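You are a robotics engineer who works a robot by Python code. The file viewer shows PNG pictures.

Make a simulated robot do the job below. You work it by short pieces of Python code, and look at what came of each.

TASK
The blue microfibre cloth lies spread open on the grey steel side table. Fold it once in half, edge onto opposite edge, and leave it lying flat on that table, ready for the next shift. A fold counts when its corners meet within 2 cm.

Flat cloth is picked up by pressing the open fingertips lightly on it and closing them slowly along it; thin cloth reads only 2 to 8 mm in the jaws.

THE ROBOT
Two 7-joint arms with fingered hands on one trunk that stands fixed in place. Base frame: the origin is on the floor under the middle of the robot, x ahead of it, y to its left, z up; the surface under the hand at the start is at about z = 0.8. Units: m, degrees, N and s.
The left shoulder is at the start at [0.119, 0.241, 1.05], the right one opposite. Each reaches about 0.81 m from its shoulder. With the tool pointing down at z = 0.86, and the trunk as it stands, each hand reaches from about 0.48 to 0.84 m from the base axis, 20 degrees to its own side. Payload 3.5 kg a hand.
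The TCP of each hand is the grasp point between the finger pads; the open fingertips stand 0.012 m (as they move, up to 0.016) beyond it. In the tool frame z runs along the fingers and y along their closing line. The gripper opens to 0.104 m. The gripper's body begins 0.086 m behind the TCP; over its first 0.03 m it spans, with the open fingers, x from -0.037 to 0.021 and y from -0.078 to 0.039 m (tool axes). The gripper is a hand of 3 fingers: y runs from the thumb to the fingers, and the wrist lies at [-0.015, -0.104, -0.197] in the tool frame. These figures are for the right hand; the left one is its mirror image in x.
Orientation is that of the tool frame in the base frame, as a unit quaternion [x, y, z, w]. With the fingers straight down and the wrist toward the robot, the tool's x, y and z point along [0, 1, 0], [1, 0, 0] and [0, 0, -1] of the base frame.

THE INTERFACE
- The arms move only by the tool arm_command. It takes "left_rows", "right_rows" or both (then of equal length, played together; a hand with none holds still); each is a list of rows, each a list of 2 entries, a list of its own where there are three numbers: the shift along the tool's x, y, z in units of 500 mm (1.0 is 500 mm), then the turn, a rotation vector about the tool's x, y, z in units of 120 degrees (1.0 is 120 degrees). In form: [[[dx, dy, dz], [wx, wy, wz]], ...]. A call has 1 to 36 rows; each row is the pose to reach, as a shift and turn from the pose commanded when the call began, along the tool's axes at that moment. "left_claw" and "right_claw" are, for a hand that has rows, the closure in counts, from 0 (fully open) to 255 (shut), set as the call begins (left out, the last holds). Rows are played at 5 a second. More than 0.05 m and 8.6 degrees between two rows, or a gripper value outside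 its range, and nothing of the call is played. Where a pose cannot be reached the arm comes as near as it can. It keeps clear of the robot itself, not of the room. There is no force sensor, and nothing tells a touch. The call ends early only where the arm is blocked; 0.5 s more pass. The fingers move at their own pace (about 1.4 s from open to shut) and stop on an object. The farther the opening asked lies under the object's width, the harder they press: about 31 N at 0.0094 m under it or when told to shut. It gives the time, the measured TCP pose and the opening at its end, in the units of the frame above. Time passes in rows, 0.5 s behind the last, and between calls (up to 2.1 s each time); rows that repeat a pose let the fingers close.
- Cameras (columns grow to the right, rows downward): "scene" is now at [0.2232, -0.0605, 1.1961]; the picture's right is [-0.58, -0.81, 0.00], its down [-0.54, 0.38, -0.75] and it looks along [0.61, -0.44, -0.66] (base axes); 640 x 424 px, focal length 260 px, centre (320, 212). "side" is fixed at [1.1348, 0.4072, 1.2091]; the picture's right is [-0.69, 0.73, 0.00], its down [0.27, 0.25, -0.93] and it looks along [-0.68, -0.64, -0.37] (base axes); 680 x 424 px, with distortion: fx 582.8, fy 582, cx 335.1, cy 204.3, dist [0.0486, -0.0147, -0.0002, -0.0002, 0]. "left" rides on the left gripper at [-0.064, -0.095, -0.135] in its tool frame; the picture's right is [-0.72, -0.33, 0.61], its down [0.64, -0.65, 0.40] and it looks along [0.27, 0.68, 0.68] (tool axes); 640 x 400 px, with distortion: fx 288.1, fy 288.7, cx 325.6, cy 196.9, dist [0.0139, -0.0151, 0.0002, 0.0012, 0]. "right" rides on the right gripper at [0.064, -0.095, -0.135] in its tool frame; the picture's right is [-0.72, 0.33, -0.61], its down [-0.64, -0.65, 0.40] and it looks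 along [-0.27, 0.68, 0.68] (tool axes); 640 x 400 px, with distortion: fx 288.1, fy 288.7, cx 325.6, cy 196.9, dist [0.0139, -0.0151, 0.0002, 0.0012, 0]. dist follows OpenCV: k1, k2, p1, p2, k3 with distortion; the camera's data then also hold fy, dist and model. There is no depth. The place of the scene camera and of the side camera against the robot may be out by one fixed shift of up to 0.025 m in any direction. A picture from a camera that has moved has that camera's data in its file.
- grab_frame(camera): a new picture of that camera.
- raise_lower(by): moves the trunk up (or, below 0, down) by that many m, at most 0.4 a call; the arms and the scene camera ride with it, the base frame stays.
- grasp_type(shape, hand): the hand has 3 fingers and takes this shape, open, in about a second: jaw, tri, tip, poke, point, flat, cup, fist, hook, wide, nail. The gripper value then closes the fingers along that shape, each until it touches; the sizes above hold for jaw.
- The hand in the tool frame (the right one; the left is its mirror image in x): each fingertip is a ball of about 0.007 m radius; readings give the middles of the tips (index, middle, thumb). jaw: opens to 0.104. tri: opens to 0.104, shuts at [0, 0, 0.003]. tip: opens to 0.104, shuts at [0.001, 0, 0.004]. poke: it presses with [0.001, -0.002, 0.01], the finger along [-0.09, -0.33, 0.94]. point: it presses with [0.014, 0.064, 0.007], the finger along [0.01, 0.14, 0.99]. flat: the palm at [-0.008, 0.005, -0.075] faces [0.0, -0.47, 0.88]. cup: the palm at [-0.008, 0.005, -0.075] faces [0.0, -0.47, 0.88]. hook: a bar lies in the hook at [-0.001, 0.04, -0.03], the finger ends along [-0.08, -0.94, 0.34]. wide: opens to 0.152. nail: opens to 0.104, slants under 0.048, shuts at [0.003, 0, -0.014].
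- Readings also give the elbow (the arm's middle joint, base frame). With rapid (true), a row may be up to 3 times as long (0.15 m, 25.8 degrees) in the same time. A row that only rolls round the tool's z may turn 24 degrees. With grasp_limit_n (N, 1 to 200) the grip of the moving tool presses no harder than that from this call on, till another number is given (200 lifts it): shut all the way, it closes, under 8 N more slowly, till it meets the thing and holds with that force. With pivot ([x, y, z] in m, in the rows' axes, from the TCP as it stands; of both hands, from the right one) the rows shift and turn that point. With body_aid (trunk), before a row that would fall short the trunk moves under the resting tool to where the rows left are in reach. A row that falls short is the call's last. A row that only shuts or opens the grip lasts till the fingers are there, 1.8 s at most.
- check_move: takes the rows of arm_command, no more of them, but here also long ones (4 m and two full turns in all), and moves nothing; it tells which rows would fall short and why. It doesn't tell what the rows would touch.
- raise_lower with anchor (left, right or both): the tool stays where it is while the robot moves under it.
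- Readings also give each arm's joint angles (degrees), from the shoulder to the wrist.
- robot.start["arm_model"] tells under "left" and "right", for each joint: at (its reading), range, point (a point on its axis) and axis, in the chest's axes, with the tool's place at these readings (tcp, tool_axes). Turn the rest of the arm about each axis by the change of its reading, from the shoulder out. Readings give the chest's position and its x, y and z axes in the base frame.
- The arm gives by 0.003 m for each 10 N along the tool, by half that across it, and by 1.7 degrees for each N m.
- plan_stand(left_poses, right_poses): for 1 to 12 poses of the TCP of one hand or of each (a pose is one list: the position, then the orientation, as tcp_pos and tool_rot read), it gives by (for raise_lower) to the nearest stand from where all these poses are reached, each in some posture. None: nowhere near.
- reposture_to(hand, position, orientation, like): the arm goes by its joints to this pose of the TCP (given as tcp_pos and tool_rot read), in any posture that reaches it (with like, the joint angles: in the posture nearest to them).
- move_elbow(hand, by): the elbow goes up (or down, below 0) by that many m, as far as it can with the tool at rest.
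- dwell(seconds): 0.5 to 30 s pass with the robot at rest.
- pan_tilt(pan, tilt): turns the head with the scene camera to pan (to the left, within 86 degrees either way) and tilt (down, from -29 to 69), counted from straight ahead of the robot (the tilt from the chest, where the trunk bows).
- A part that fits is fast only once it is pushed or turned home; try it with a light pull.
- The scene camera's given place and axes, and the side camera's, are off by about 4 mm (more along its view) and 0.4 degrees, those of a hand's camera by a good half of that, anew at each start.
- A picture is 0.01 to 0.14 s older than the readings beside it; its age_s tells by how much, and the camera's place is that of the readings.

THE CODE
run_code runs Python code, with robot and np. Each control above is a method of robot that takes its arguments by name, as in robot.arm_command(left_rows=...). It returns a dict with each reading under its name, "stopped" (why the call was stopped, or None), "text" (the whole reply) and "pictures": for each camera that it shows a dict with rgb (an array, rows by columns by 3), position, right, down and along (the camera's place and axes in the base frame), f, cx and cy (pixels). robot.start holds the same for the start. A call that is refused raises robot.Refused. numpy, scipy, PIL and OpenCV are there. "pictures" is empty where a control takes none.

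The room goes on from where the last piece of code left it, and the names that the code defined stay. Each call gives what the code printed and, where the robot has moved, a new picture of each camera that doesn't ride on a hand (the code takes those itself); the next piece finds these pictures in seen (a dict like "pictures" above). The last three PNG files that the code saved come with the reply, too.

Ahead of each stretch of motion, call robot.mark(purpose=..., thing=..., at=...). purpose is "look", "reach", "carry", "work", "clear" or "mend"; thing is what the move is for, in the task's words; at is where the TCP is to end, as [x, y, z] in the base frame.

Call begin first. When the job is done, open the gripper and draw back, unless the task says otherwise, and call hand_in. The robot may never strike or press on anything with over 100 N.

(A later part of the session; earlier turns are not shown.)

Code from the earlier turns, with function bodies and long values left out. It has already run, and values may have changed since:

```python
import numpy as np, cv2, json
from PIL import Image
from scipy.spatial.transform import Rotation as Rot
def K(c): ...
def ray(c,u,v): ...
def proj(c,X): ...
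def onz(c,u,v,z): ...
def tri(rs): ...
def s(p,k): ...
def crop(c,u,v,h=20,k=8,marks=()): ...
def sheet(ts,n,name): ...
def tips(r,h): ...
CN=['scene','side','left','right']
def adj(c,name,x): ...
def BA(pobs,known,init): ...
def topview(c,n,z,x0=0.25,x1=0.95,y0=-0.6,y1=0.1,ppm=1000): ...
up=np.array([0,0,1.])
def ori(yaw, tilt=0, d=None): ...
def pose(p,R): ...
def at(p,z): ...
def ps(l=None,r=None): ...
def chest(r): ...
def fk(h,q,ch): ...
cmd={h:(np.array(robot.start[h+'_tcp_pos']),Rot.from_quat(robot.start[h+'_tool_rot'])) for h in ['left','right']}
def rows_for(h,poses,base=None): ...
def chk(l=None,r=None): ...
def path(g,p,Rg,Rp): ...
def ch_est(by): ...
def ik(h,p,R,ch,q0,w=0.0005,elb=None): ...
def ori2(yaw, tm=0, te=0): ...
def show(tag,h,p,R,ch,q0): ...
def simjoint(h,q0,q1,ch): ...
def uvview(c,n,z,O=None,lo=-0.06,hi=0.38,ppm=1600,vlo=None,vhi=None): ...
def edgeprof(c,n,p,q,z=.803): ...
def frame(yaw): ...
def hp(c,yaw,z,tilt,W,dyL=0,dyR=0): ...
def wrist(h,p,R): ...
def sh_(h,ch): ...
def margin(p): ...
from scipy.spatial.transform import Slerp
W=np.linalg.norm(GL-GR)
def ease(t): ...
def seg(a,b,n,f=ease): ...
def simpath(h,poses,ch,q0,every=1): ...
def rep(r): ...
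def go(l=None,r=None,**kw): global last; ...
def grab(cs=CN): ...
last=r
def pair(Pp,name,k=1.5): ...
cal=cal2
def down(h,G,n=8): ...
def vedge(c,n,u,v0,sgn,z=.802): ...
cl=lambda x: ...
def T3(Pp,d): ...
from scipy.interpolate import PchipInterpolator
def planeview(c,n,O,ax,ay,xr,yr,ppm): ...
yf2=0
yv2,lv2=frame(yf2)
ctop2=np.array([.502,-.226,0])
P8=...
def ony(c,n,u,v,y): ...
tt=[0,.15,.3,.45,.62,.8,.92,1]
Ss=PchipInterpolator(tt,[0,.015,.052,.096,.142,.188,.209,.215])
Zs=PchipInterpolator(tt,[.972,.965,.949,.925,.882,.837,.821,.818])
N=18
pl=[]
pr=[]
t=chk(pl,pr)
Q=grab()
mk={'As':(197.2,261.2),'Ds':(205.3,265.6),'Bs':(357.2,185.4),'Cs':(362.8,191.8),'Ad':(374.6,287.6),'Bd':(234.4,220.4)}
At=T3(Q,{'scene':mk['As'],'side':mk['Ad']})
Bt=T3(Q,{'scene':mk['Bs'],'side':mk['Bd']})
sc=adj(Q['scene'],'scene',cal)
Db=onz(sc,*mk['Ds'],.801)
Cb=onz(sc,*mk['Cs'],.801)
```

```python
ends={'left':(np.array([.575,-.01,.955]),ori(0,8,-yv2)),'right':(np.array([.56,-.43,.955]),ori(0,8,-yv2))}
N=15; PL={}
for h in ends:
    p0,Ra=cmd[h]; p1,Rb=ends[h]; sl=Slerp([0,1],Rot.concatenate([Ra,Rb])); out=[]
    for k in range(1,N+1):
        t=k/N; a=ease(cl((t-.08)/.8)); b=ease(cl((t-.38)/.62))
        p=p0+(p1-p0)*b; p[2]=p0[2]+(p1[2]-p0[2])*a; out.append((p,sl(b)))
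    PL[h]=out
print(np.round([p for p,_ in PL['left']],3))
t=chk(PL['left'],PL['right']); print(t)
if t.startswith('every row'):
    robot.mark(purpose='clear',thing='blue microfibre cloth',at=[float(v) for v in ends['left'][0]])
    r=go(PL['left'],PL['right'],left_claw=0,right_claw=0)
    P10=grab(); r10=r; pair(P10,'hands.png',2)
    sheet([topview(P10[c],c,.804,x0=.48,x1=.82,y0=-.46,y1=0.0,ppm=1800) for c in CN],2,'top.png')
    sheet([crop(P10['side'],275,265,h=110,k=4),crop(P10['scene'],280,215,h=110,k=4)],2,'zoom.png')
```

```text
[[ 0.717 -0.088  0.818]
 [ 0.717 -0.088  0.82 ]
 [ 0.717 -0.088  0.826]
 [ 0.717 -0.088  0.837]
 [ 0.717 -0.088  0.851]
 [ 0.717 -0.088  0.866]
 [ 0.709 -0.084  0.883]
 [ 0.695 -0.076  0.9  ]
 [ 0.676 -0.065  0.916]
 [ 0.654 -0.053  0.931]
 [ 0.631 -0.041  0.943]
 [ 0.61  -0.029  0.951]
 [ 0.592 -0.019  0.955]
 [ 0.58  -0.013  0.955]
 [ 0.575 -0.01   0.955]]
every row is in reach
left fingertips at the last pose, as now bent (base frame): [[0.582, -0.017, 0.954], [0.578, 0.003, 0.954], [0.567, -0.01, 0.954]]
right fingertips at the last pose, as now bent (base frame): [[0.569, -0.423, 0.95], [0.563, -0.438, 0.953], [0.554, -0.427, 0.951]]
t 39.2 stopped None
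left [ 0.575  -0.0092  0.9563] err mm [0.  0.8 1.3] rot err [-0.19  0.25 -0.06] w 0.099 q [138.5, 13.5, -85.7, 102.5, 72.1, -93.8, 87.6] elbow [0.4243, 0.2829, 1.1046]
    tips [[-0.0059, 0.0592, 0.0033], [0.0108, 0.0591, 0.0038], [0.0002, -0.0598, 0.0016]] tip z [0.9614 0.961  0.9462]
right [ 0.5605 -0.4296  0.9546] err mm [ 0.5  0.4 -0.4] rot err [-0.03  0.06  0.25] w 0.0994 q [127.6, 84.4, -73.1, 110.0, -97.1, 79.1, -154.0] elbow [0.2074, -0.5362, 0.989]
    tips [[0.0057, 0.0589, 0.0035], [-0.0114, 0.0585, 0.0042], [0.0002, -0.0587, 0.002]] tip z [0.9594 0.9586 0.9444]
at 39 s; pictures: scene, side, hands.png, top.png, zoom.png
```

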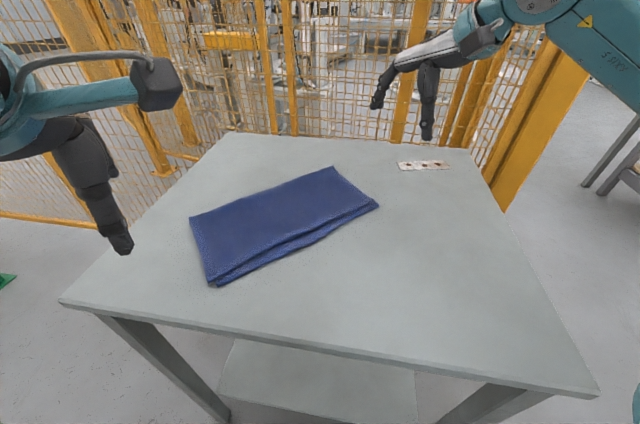

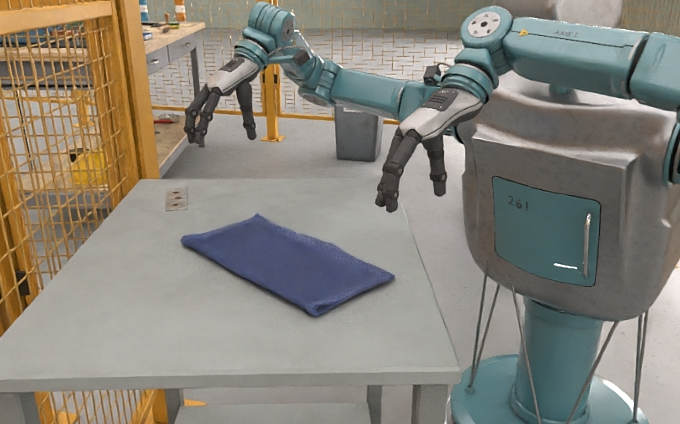

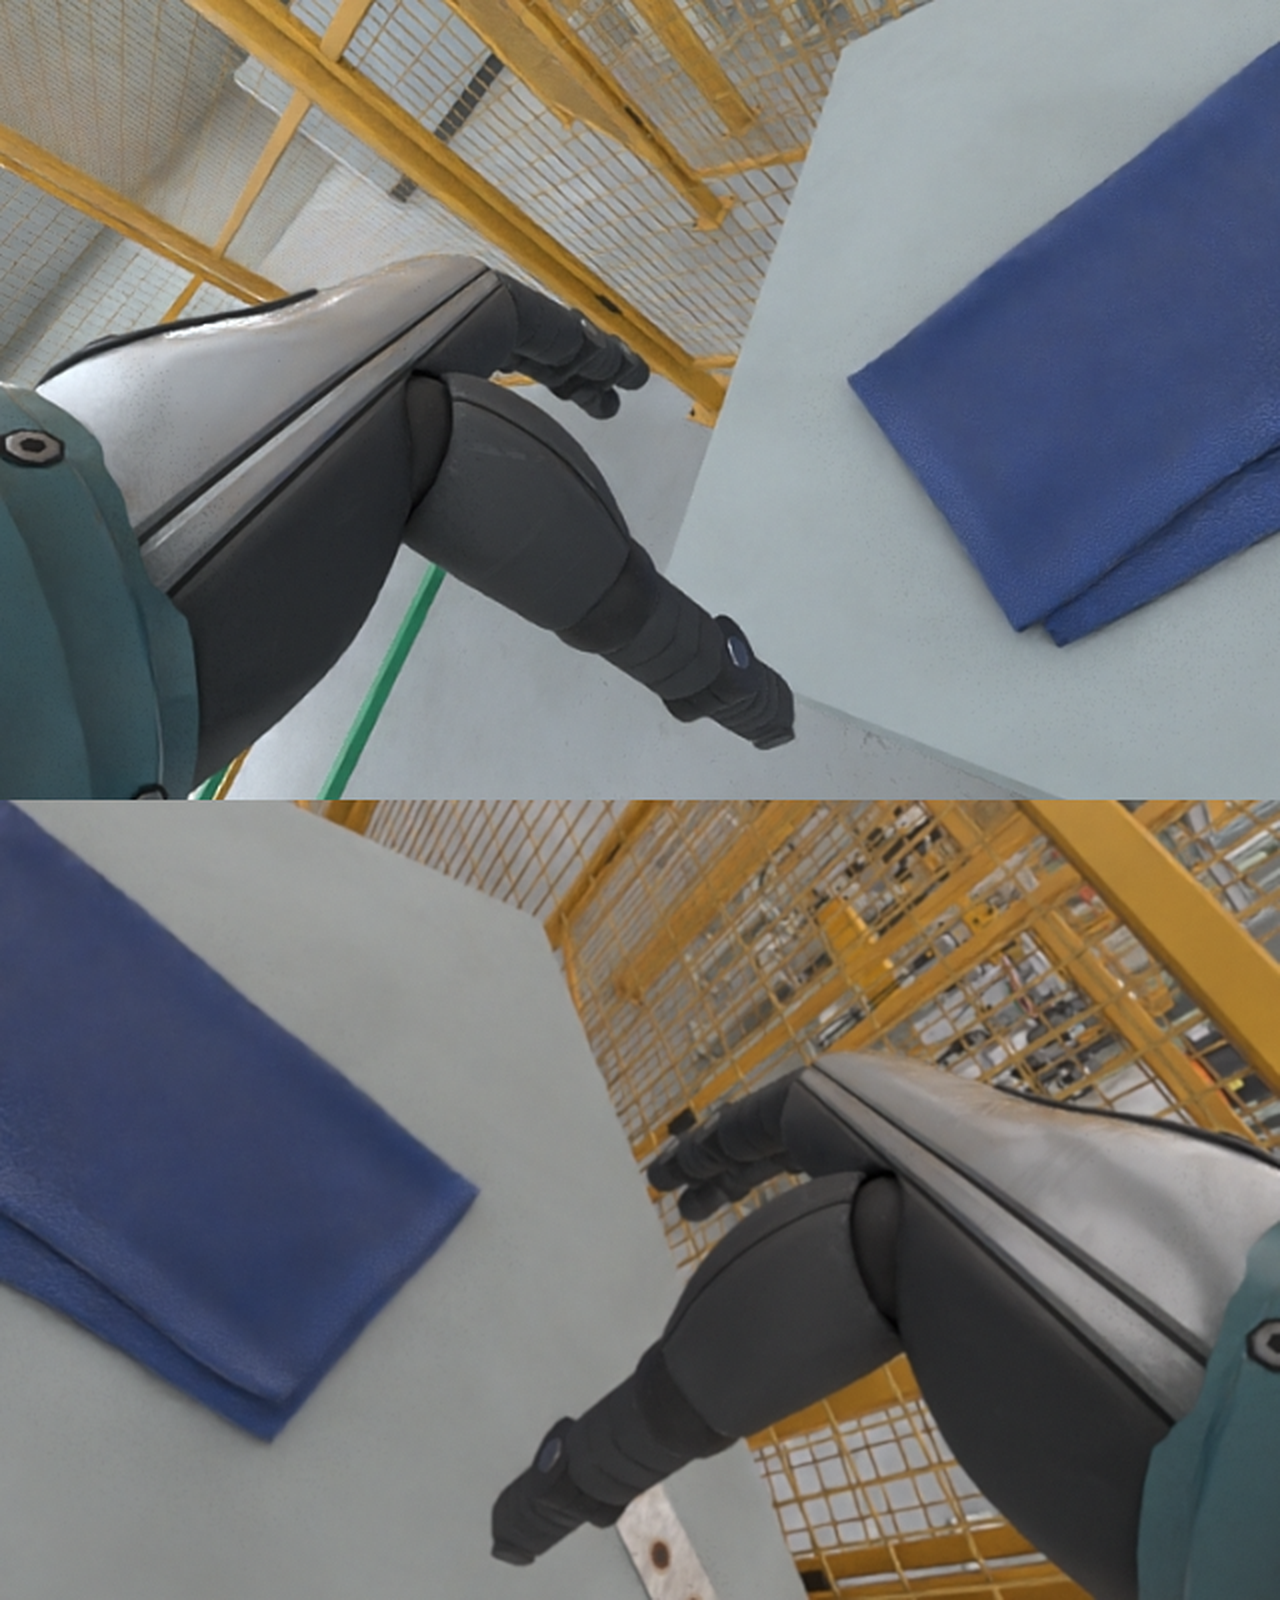

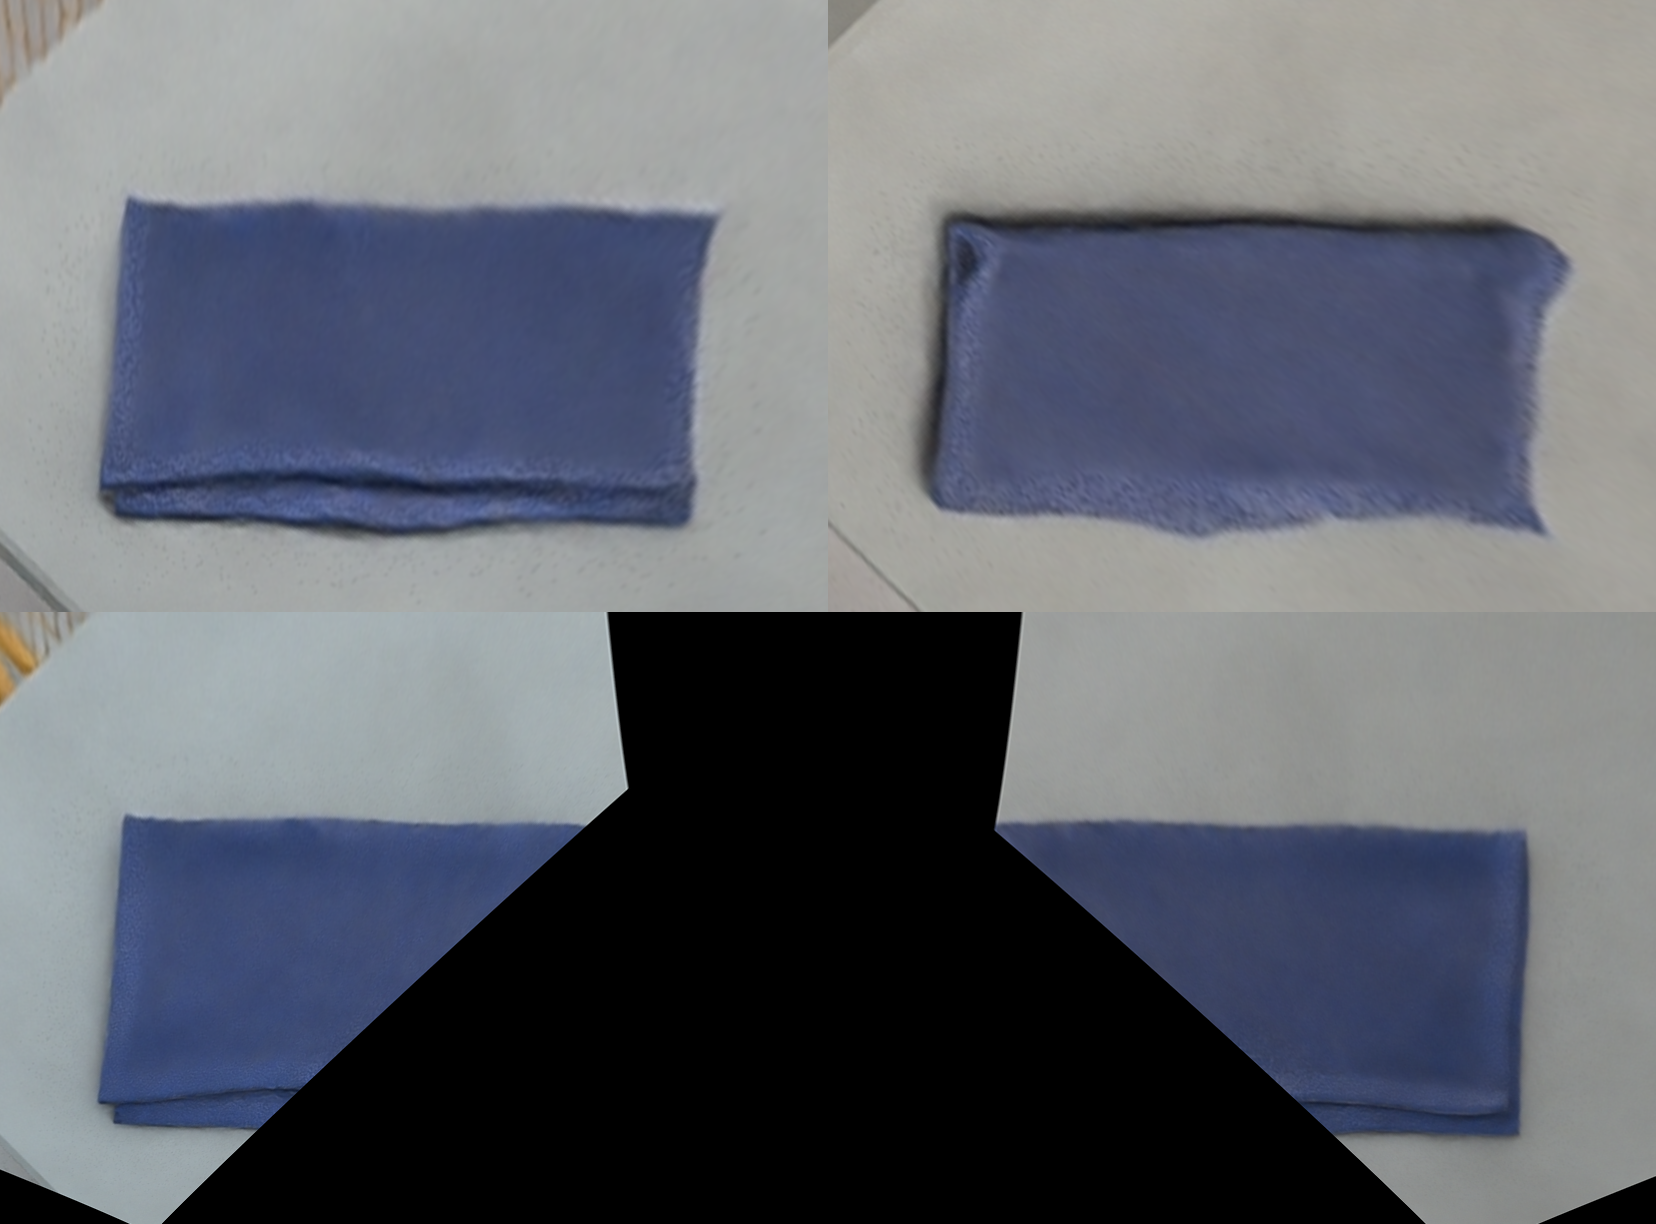

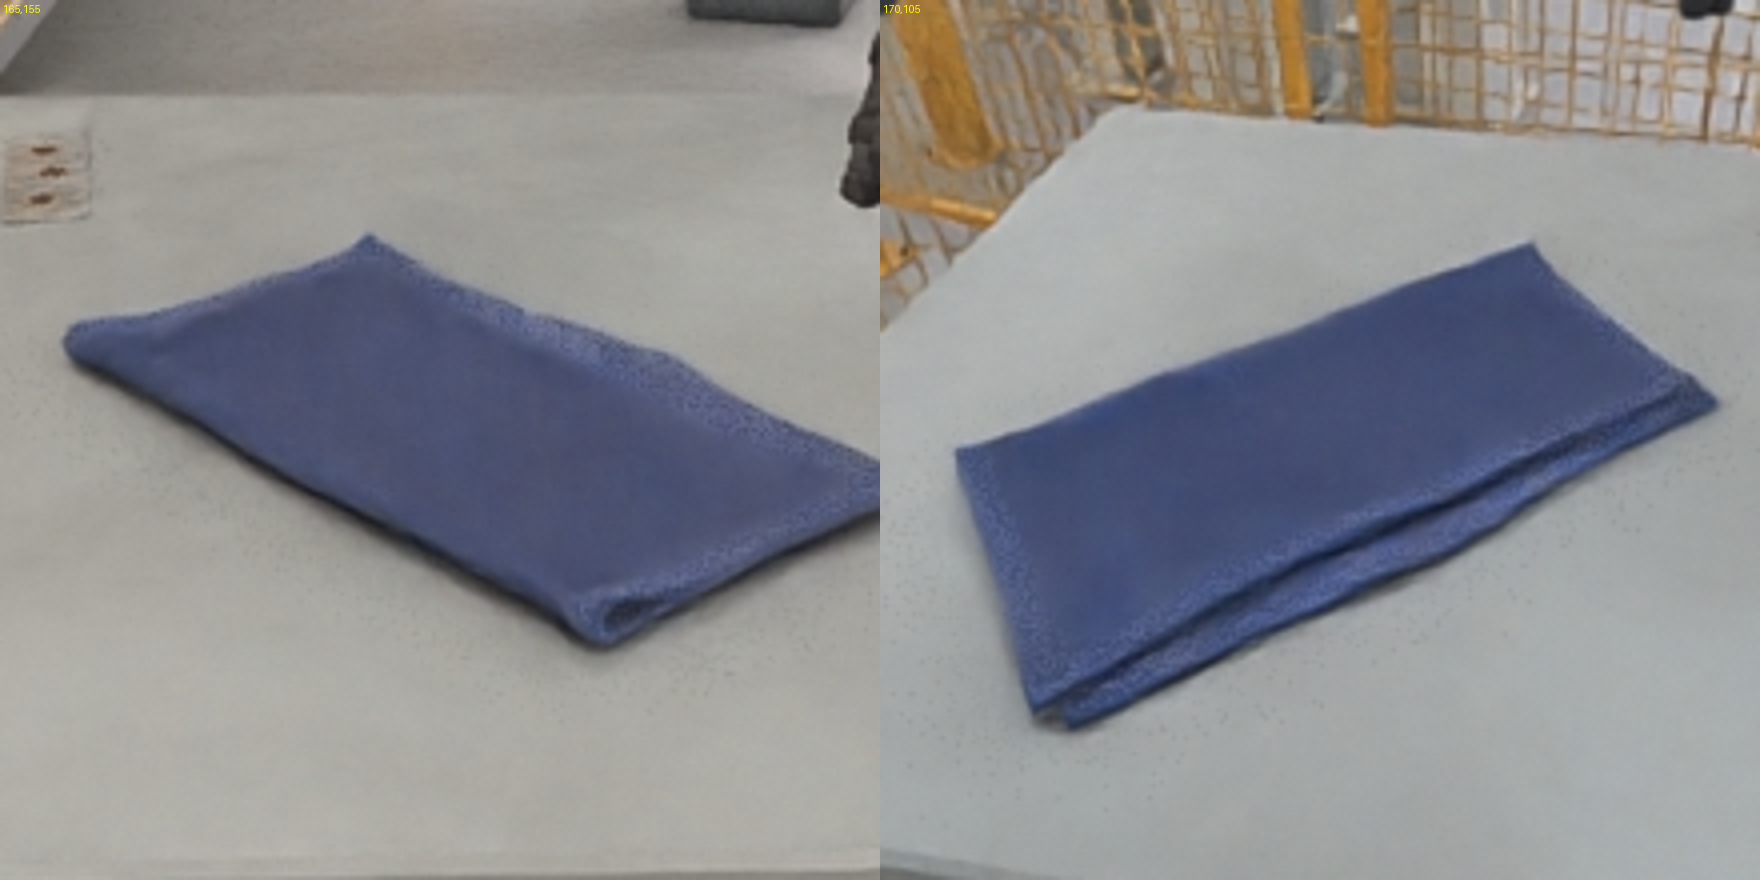

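```python
Q=grab()
ob={'A':{'left':s((1018,631),2),'scene':(208.3,284.0),'side':(395,277)},'D':{'left':s((1060,646),2),'scene':(217.3,287.2)},
'B':{'right':s((288,603),2),'scene':(372.3,198.2),'side':(256.8,213.2)},'C':{'right':s((271,641),2),'scene':(379.2,205.5)}}
sheet([crop(Q['left'],520,312,h=25,k=12,marks=[ob['A']['left'],ob['D']['left']]),crop(Q['scene'],213,280,h=15,k=20,marks=[ob['A']['scene'],ob['D']['scene']]),crop(Q['side'],388,277,h=15,k=20,marks=[ob['A']['side']]),
crop(Q['right'],137,305,h=25,k=12,marks=[ob['B']['right'],ob['C']['right']]),crop(Q['scene'],370,202,h=15,k=20,marks=[ob['B']['scene'],ob['C']['scene']]),crop(Q['side'],257,219,h=15,k=20,marks=[ob['B']['side']])],3,'zoom.png')
F={k:T3(Q,o) for k,o in ob.items()}
for k in F: print(k,F[k][0],np.round(F[k][1],4),'edge margin',round(margin(F[k][0]),3))
for a,b in ['AD','BC']:
    d=F[a][0]-F[b][0]; print(a,b,d,'plane',np.linalg.norm(d[:2]),'3D',np.linalg.norm(d))
print('fold ends',T3(Q,{'left':s((848,379),2),'scene':(189,217.5)}),T3(Q,{'right':s((480,391),2),'scene':(333,165.5)}))
```

```text
A [ 0.5456 -0.0549  0.8062] [0.0013 0.001  0.001 ] edge margin 0.055
D [ 0.5377 -0.0638  0.7991] [0.0004 0.0004] edge margin 0.055
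B [ 0.5421 -0.3768  0.8153] [0.0025 0.0026 0.0013] edge margin 0.244
C [ 0.5312 -0.3838  0.8019] [0.0001 0.0001] edge margin 0.232
A D [0.0079 0.0089 0.0072] plane 0.011904442851665498 3D 0.01390590828527285
B C [0.0109 0.007  0.0134] plane 0.012938612588352744 3D 0.018620167333100283
fold ends (array([ 0.7003, -0.0704,  0.81  ]), [np.float64(0.000837747203697794), np.float64(0.0008377472036977938)]) (array([ 0.6855, -0.3872,  0.8155]), [np.float64(0.0013622252078596422), np.float64(0.0013622252078599449)])
at 39 s; pictures: zoom.png
```

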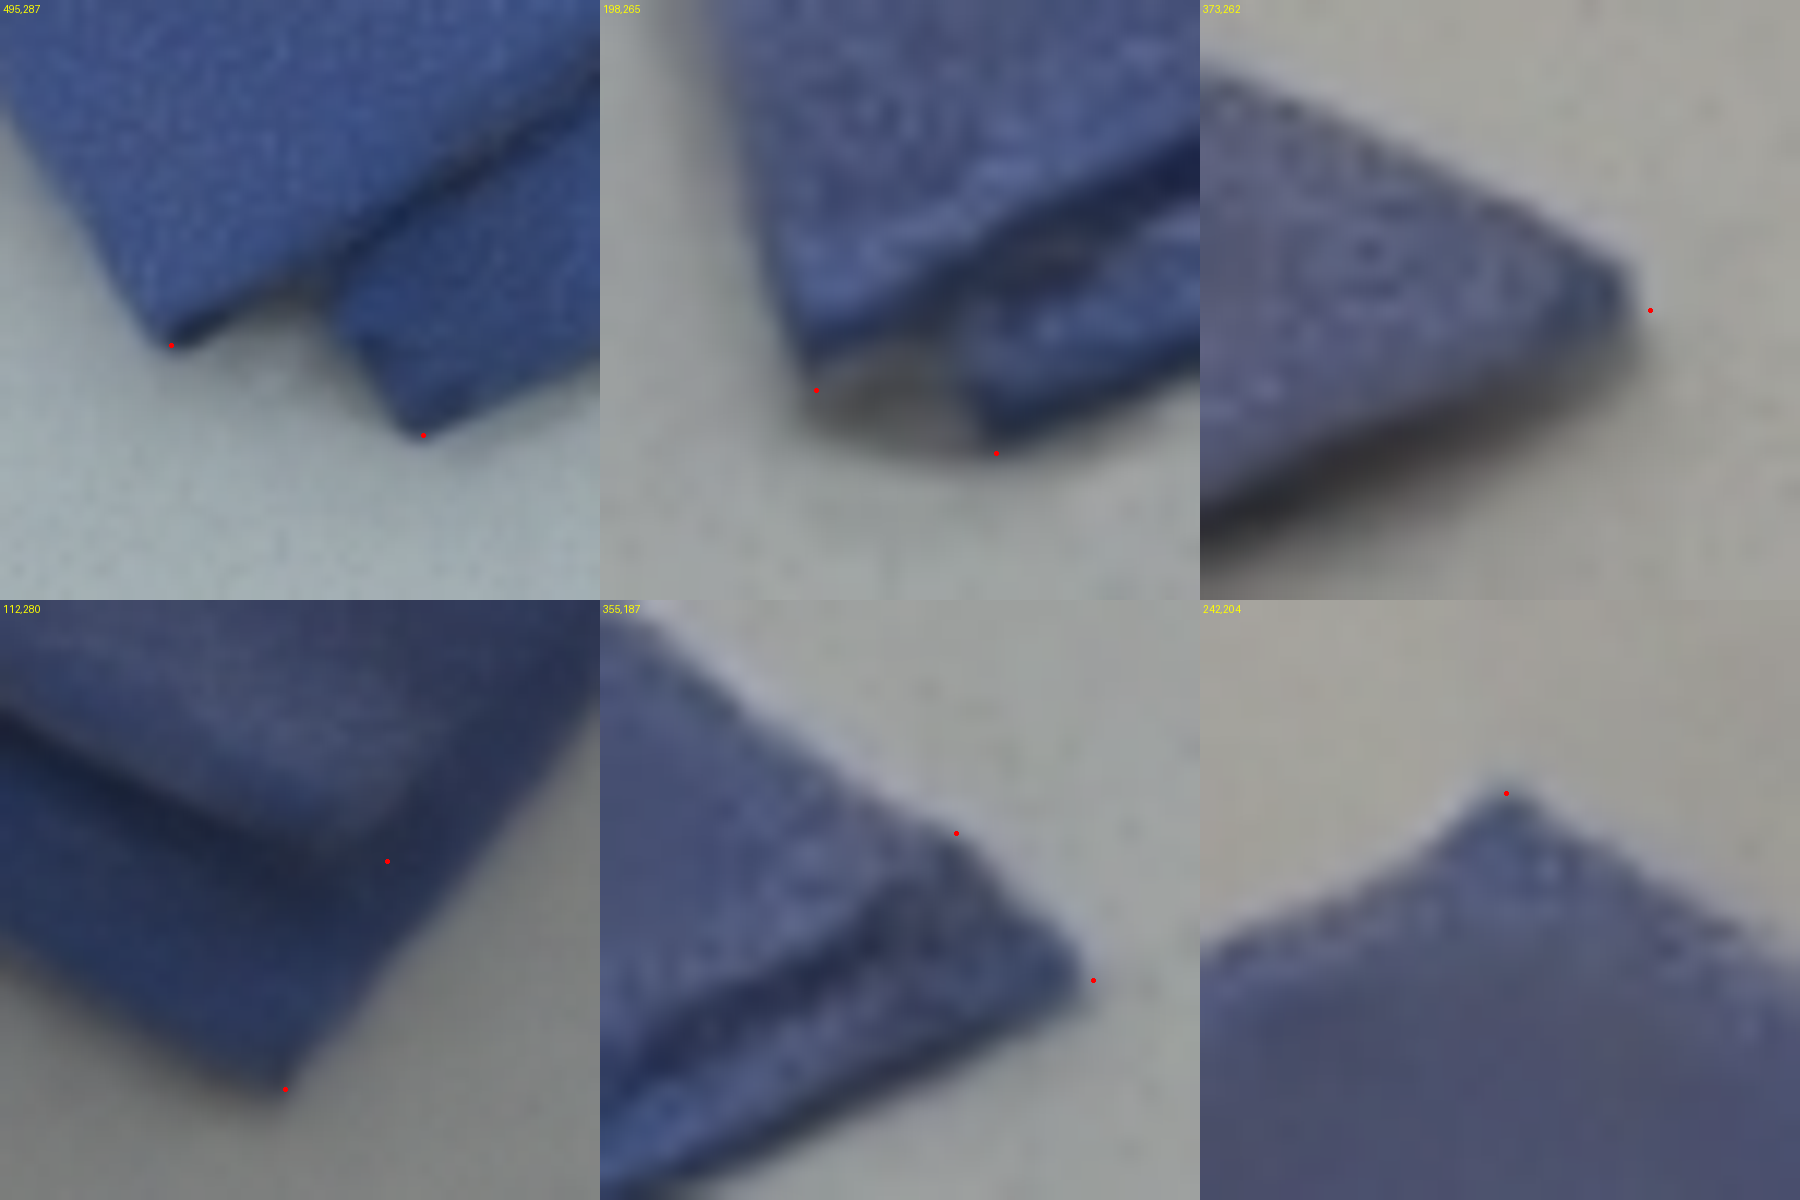

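```python
AV={}
for c in ['scene','right','side']:
    fr=[robot.grab_frame(camera=c)['pictures'][c] for _ in range(4)]
    a=np.mean([f['rgb'].astype(float) for f in fr],0); print(c,np.abs(fr[0]['rgb'].astype(float)-fr[1]['rgb']).mean())
    AV[c]=dict(fr[0]); AV[c]['rgb']=a.astype(np.uint8)
def enh(c,lo,hi):
    d=dict(c); d['rgb']=np.clip((c['rgb'].astype(float)-lo)/(hi-lo)*255,0,255).astype(np.uint8); return d
ob['B']={'right':(141,300.3),'scene':(372.2,198.5),'side':(257,213.3)}; ob['C']={'right':(134.5,321),'scene':(378.8,205.8)}
sheet([crop(enh(AV['right'],25,115),137,300,h=40,k=10,marks=[ob['B']['right'],ob['C']['right']]),crop(enh(AV['scene'],30,170),365,200,h=20,k=20,marks=[ob['B']['scene'],ob['C']['scene']])],2,'zoom.png')
for cams in (['right','scene'],['right','scene','side']):
    b=T3(AV,{n:ob['B'][n] for n in cams}); c_=T3(AV,ob['C']); d=b[0]-c_[0]
    print(b[0],np.round(b[1],4),c_[0],d,np.linalg.norm(d[:2]),np.linalg.norm(d))
```

```text
scene 1.2913607999213836
right 3.186298177083333
side 1.416690945246023
[ 0.5427 -0.3763  0.8141] [0.0019 0.0019] [ 0.5312 -0.3835  0.8009] [0.0115 0.0073 0.0132] 0.013610277975403052 0.01893163601443445
[ 0.5418 -0.3755  0.8153] [0.002  0.0021 0.0006] [ 0.5312 -0.3835  0.8009] [0.0106 0.008  0.0144] 0.013251697786642059 0.019590893308110945
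at 39 s; pictures: zoom.png
```

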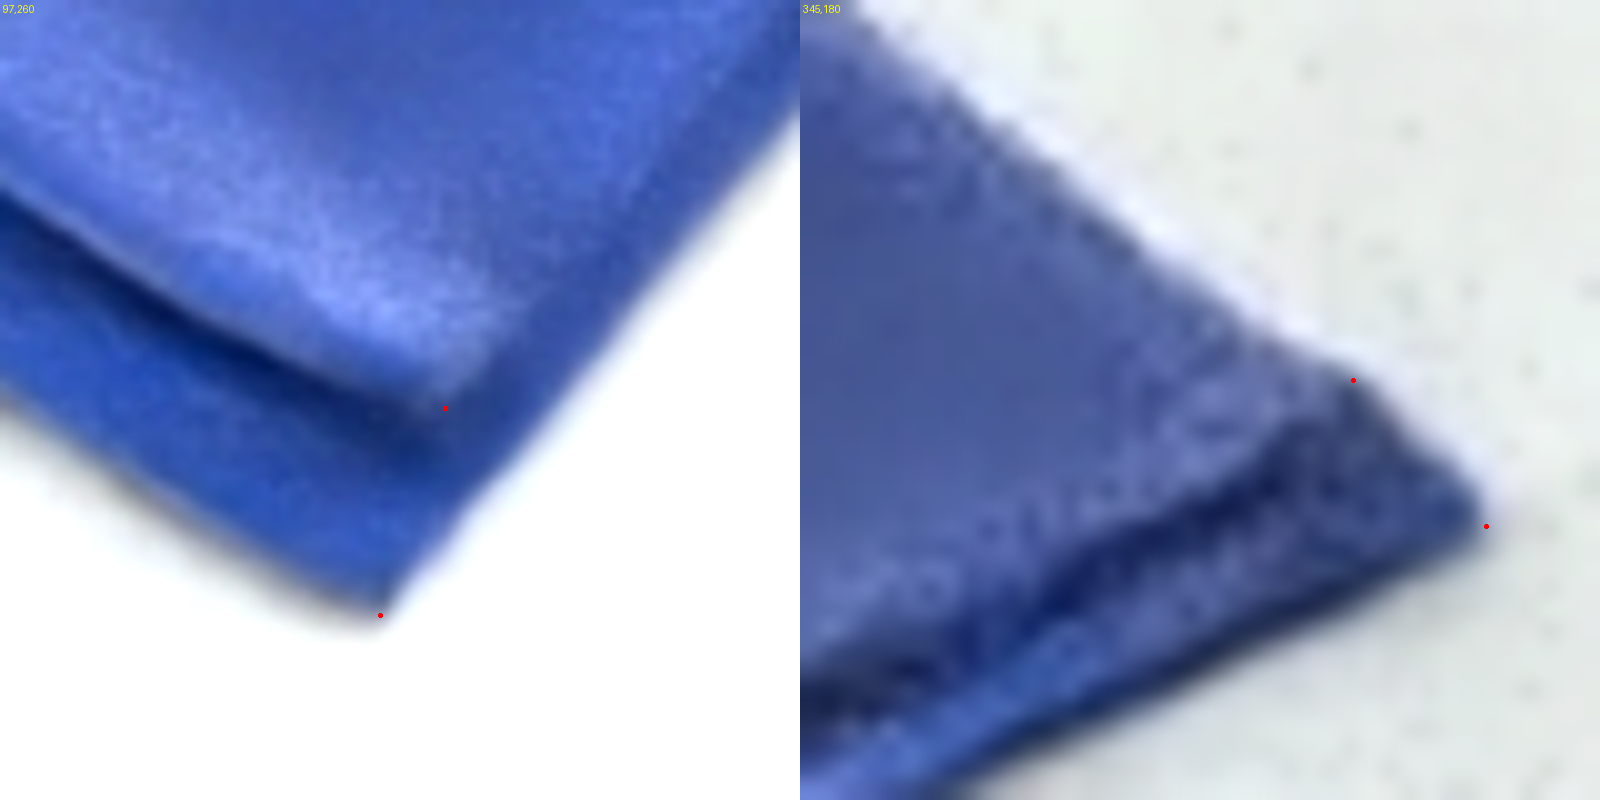

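```python
pc=np.array([.5517,-.3735,.8125]); Rc=ori(0,12,-yv2)
p0,Ra=cmd['right']; sl=Slerp([0,1],Rot.concatenate([Ra,Rc])); pr=[]
N=10
for k in range(1,N+1):
    t=k/N; b=ease(cl(t/.65)); p=p0+(pc-p0)*b; p[2]=p0[2]+(pc[2]-p0[2])*ease(t**.85); pr.append((p,sl(b)))
pr+=[(pc,Rc)]*3+[(pc+up*d,Rc) for d in(.004,.016,.032)]
back=seg(pr[-1],ends['right'],7)
t=chk(r=pr+back); print(t)
if t.startswith('every row'):
    robot.mark(purpose='work',thing='blue microfibre cloth',at=[float(v) for v in pc])
    r=go(r=pr,right_claw=250)
    P11=grab(['scene','side','right'])
    sheet([crop(Q['scene'],370,198,h=20,k=15),crop(Q['side'],257,219,h=20,k=15),crop(P11['scene'],370,198,h=20,k=15),crop(P11['side'],257,219,h=20,k=15)],2,'zoom.png')
    Image.fromarray(P11['right']['rgb']).resize((1280,800),Image.LANCZOS).save('hands.png')
```

```text
every row is in reach
right fingertips at the last pose, as now bent (base frame): [[0.618, -0.424, 0.959], [0.618, -0.441, 0.958], [0.501, -0.43, 0.944]]
t 42.9 stopped None
left [ 0.5748 -0.0093  0.9565] err mm [-0.2  0.7  1.5] rot err [-0.19  0.25 -0.06] w 0.099 q [138.5, 13.5, -85.7, 102.6, 72.1, -93.8, 87.6] elbow [0.4232, 0.281, 1.1036]
    tips [[-0.0059, 0.0592, 0.0033], [0.0108, 0.0591, 0.0038], [0.0002, -0.0598, 0.0016]] tip z [0.9616 0.9612 0.9464]
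right [ 0.5512 -0.3736  0.8457] err mm [-0.5 -0.1  1.2] rot err [-0.02  0.    0.  ] w 0.0101 q [112.1, 90.8, -79.5, 130.0, -116.6, 61.0, -133.7] elbow [0.1765, -0.542, 0.9705]
    tips [[0.0061, 0.0081, 0.0037], [-0.0116, 0.0085, 0.004], [-0.0002, -0.0189, 0.0031]] tip z [0.8438 0.8436 0.8387]
at 43 s; pictures: scene, side, zoom.png, hands.png
```

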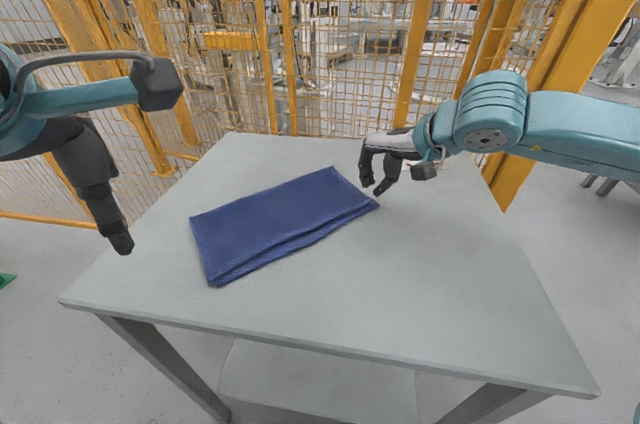

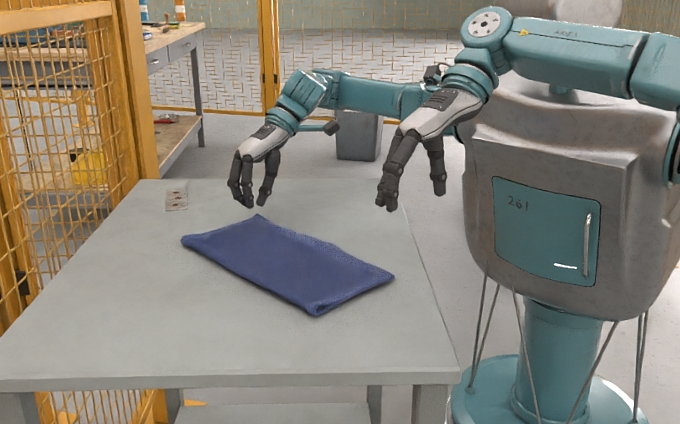

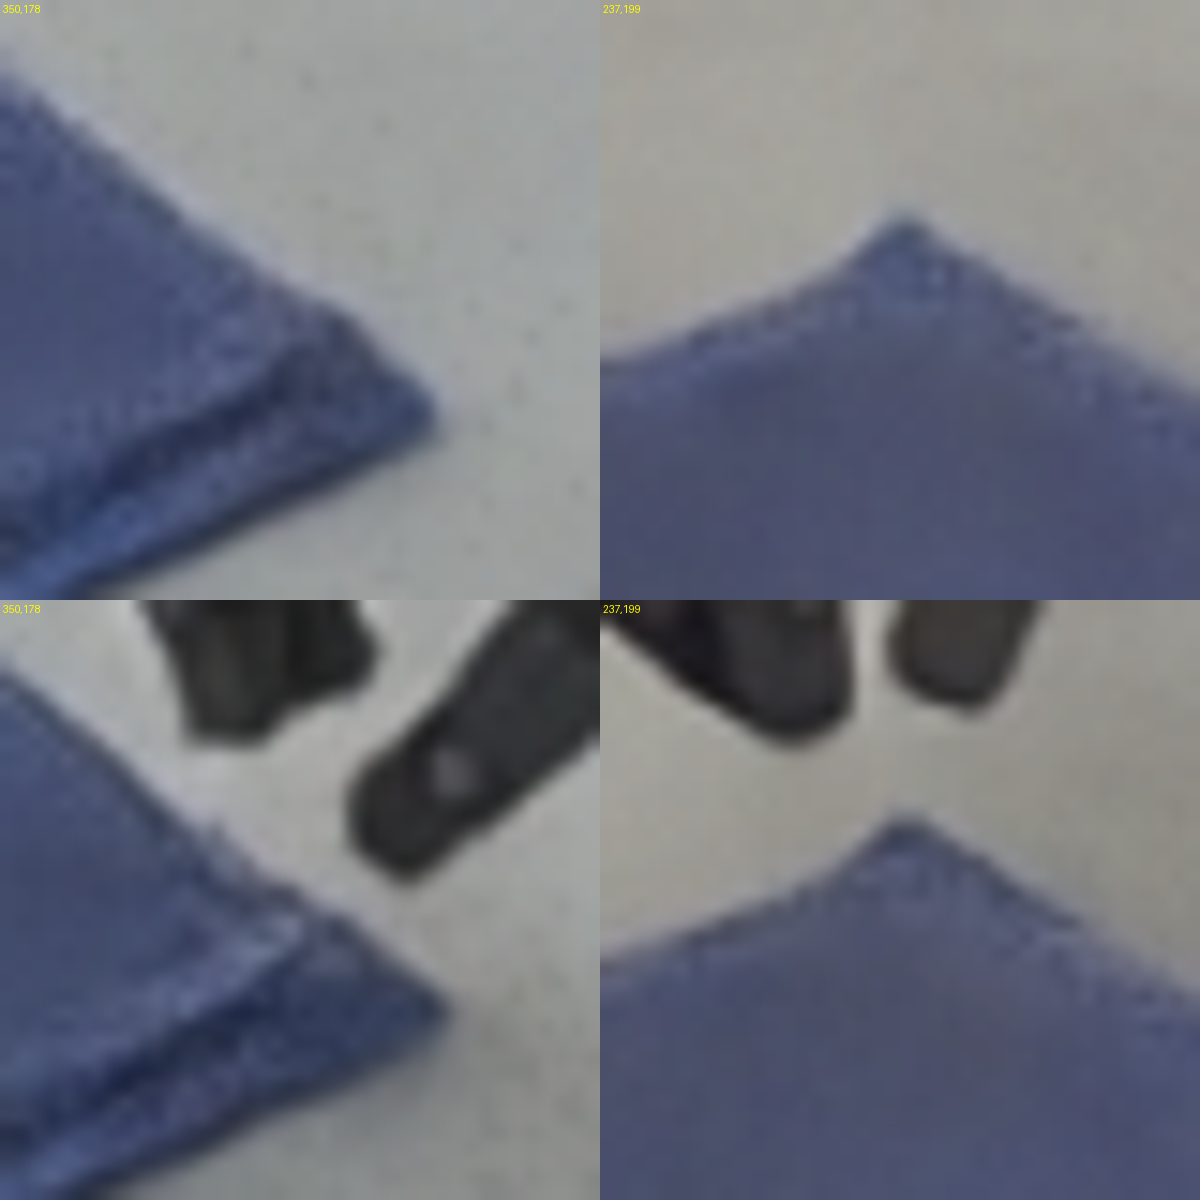

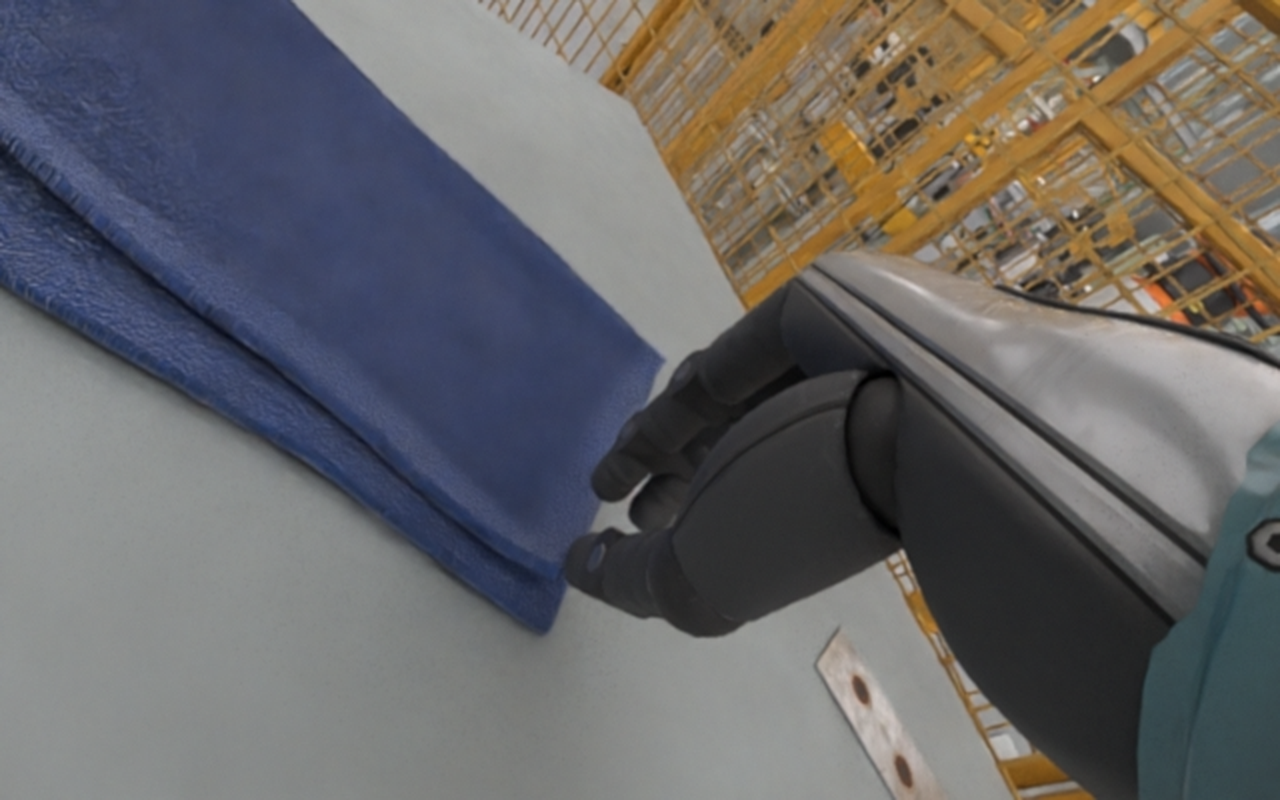

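```python
ob['B']={'right':(281,286),'scene':(372.3,198.8),'side':(257.2,213.5)}; ob['C']={'right':(272,316.5),'scene':(379.2,205.3)}
sheet([crop(enh(P11['right'],25,125),270,292,h=40,k=10,marks=[ob['B']['right'],ob['C']['right']]),crop(enh(P11['scene'],30,170),365,200,h=20,k=20,marks=[ob['B']['scene'],ob['C']['scene']])],2,'zoom.png')
for cams in (['right','side'],['scene','side'],['right','scene','side']):
    b=T3(P11,{n:ob['B'][n] for n in cams}); c_=T3(P11,ob['C']); d=b[0]-c_[0]
    print(b[0],np.round(b[1],4),c_[0],d,np.linalg.norm(d[:2]),np.linalg.norm(d))
print(tips(last,'right'))
```

```text
[ 0.5415 -0.3753  0.8156] [0.0009 0.0009] [ 0.5315 -0.3845  0.8013] [0.01   0.0092 0.0143] 0.013581117902931646 0.019717840351699614
[ 0.5424 -0.3733  0.816 ] [0.0001 0.0001] [ 0.5315 -0.3845  0.8013] [0.0109 0.0112 0.0146] 0.015633794439582835 0.021409951803185785
[ 0.5422 -0.3746  0.8157] [0.0014 0.0011 0.0007] [ 0.5315 -0.3845  0.8013] [0.0107 0.0098 0.0143] 0.014514410263140584 0.020397859172732558
[[ 0.5599 -0.3675  0.8438]
 [ 0.5603 -0.3852  0.8436]
 [ 0.5334 -0.3738  0.8387]]
at 43 s; pictures: zoom.png
```

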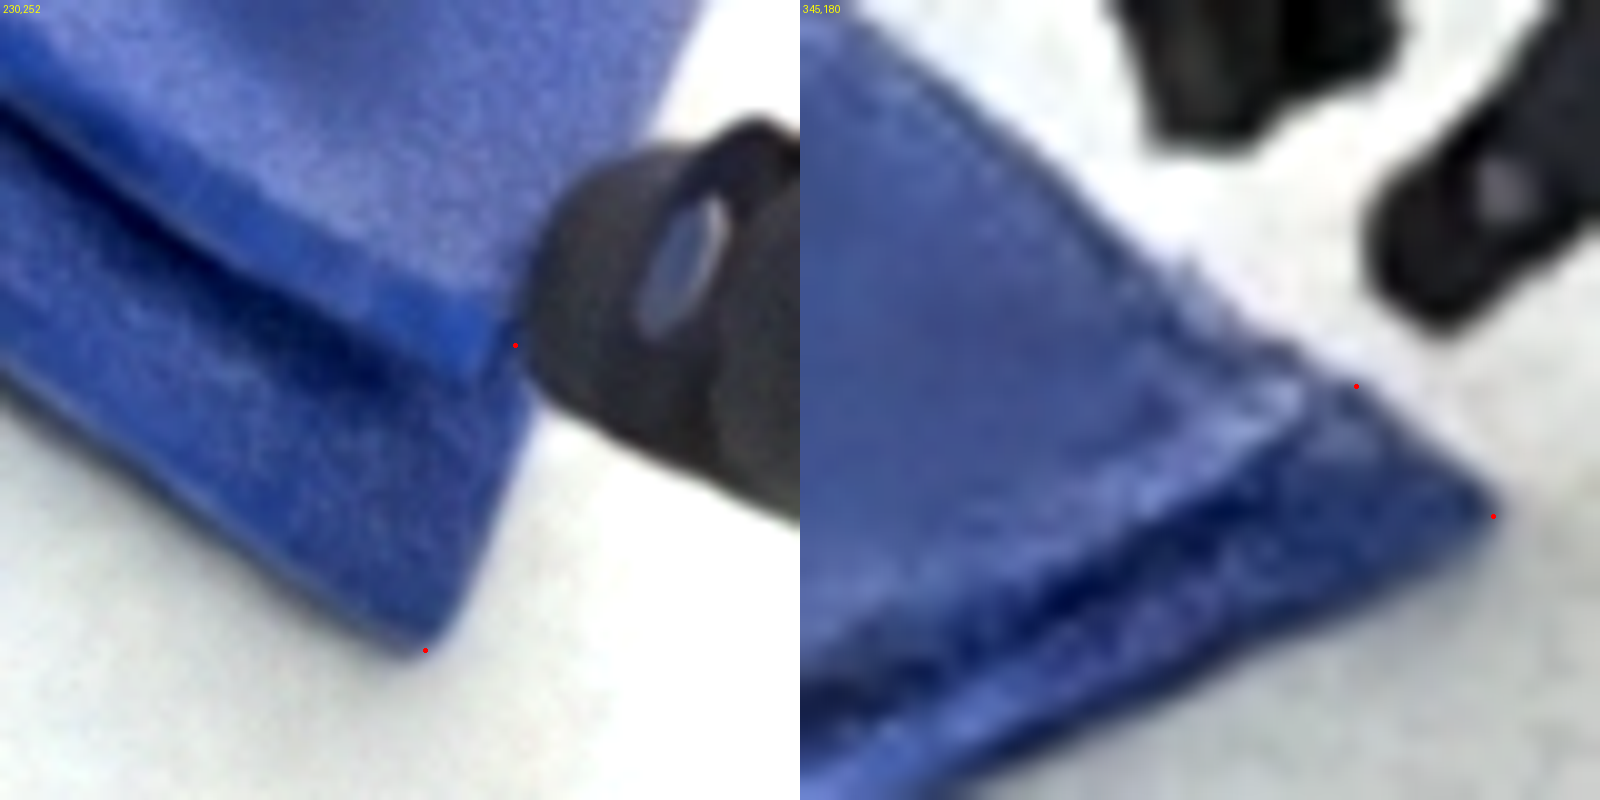

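```python
p0,Rc=cmd['right']
pc=np.array([.5635,-.3725,.815])
pr=[(np.array([.558,-.373,.841]),Rc),(np.array([.5635,-.3725,.833]),Rc),(np.array([.5635,-.3725,.822]),Rc),(pc,Rc),(pc,Rc)]
robot.mark(purpose='mend',thing='blue microfibre cloth',at=[float(v) for v in pc])
r=go(r=pr)
P12=grab(['scene','side','right'])
sheet([crop(P12['scene'],370,198,h=20,k=15),crop(P12['side'],257,219,h=20,k=15),crop(P12['right'],285,285,h=60,k=5)],3,'zoom.png')
```

```text
t 44.6 stopped None
left [ 0.5745 -0.009   0.9563] err mm [-0.5  1.   1.3] rot err [-0.11  0.17 -0.07] w 0.099 q [138.5, 13.5, -85.7, 102.6, 72.1, -93.8, 87.7] elbow [0.4241, 0.2831, 1.1037]
    tips [[-0.0059, 0.0592, 0.0033], [0.0108, 0.0591, 0.0038], [0.0002, -0.0598, 0.0016]] tip z [0.9614 0.9609 0.9463]
right [ 0.5624 -0.3708  0.8175] err mm [-1.1  1.7  2.5] rot err [-0.26  0.1  -0.15] w 0.0019 q [108.1, 89.2, -81.9, 128.7, -122.7, 56.8, -130.6] elbow [0.1851, -0.5403, 0.972]
    tips [[0.0054, 0.0088, 0.0041], [-0.0116, 0.0085, 0.004], [-0.0001, -0.0071, 0.0017]] tip z [0.8154 0.8154 0.8143]
at 45 s; pictures: scene, side, zoom.png
```

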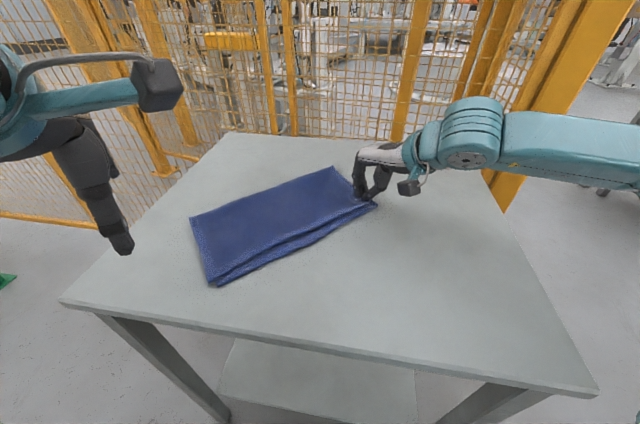

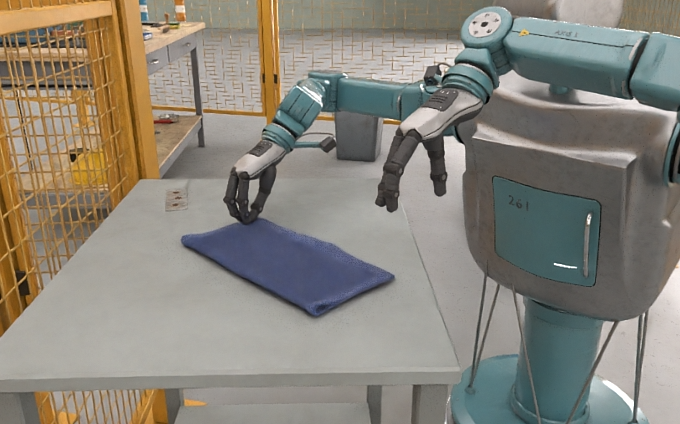

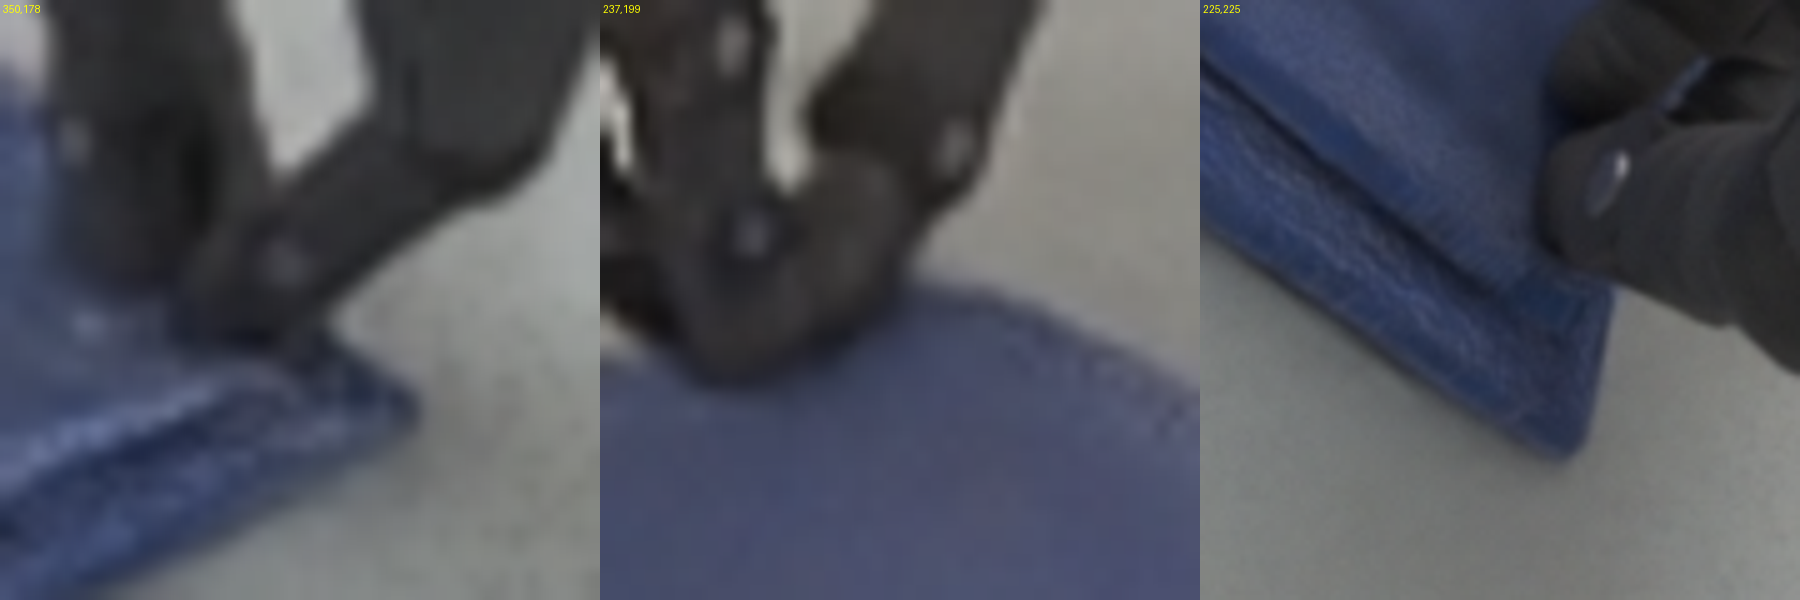

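```python
p0,Rc=cmd['right']
pd=p0+np.array([-.006,-.004,-.003])
pr=[(p0+np.array([-.003,-.002,-.0005]),Rc),(p0+np.array([-.006,-.004,-.001]),Rc)]+[(pd,Rc)]*8+[(pd+up*d,Rc) for d in(.004,.014,.03,.045)]
r=go(r=pr)
P13=grab(['scene','side','right'])
sheet([crop(P13['scene'],370,198,h=20,k=20),crop(P13['side'],257,219,h=20,k=20),crop(enh(P13['right'],25,125),262,300,h=40,k=10),crop(Q['side'],257,219,h=20,k=20)],2,'zoom.png')
```

```text
t 47.9 stopped None
left [ 0.5749 -0.0094  0.9564] err mm [-0.1  0.6  1.4] rot err [-0.19  0.25 -0.06] w 0.099 q [138.5, 13.5, -85.7, 102.6, 72.1, -93.8, 87.6] elbow [0.4236, 0.2802, 1.1026]
    tips [[-0.0059, 0.0592, 0.0033], [0.0108, 0.0591, 0.0038], [0.0002, -0.0598, 0.0016]] tip z [0.9615 0.9611 0.9463]
right [ 0.556  -0.3757  0.8559] err mm [-1.5  0.8 -1.1] rot err [0.14 0.   0.  ] w 0.0016 q [111.2, 89.8, -76.3, 128.3, -114.6, 62.4, -135.4] elbow [0.184, -0.541, 0.9728]
    tips [[0.0068, 0.0078, 0.004], [-0.0116, 0.0085, 0.004], [-0.0001, -0.0085, 0.0027]] tip z [0.8536 0.8537 0.8515]
at 48 s; pictures: scene, side, zoom.png
```

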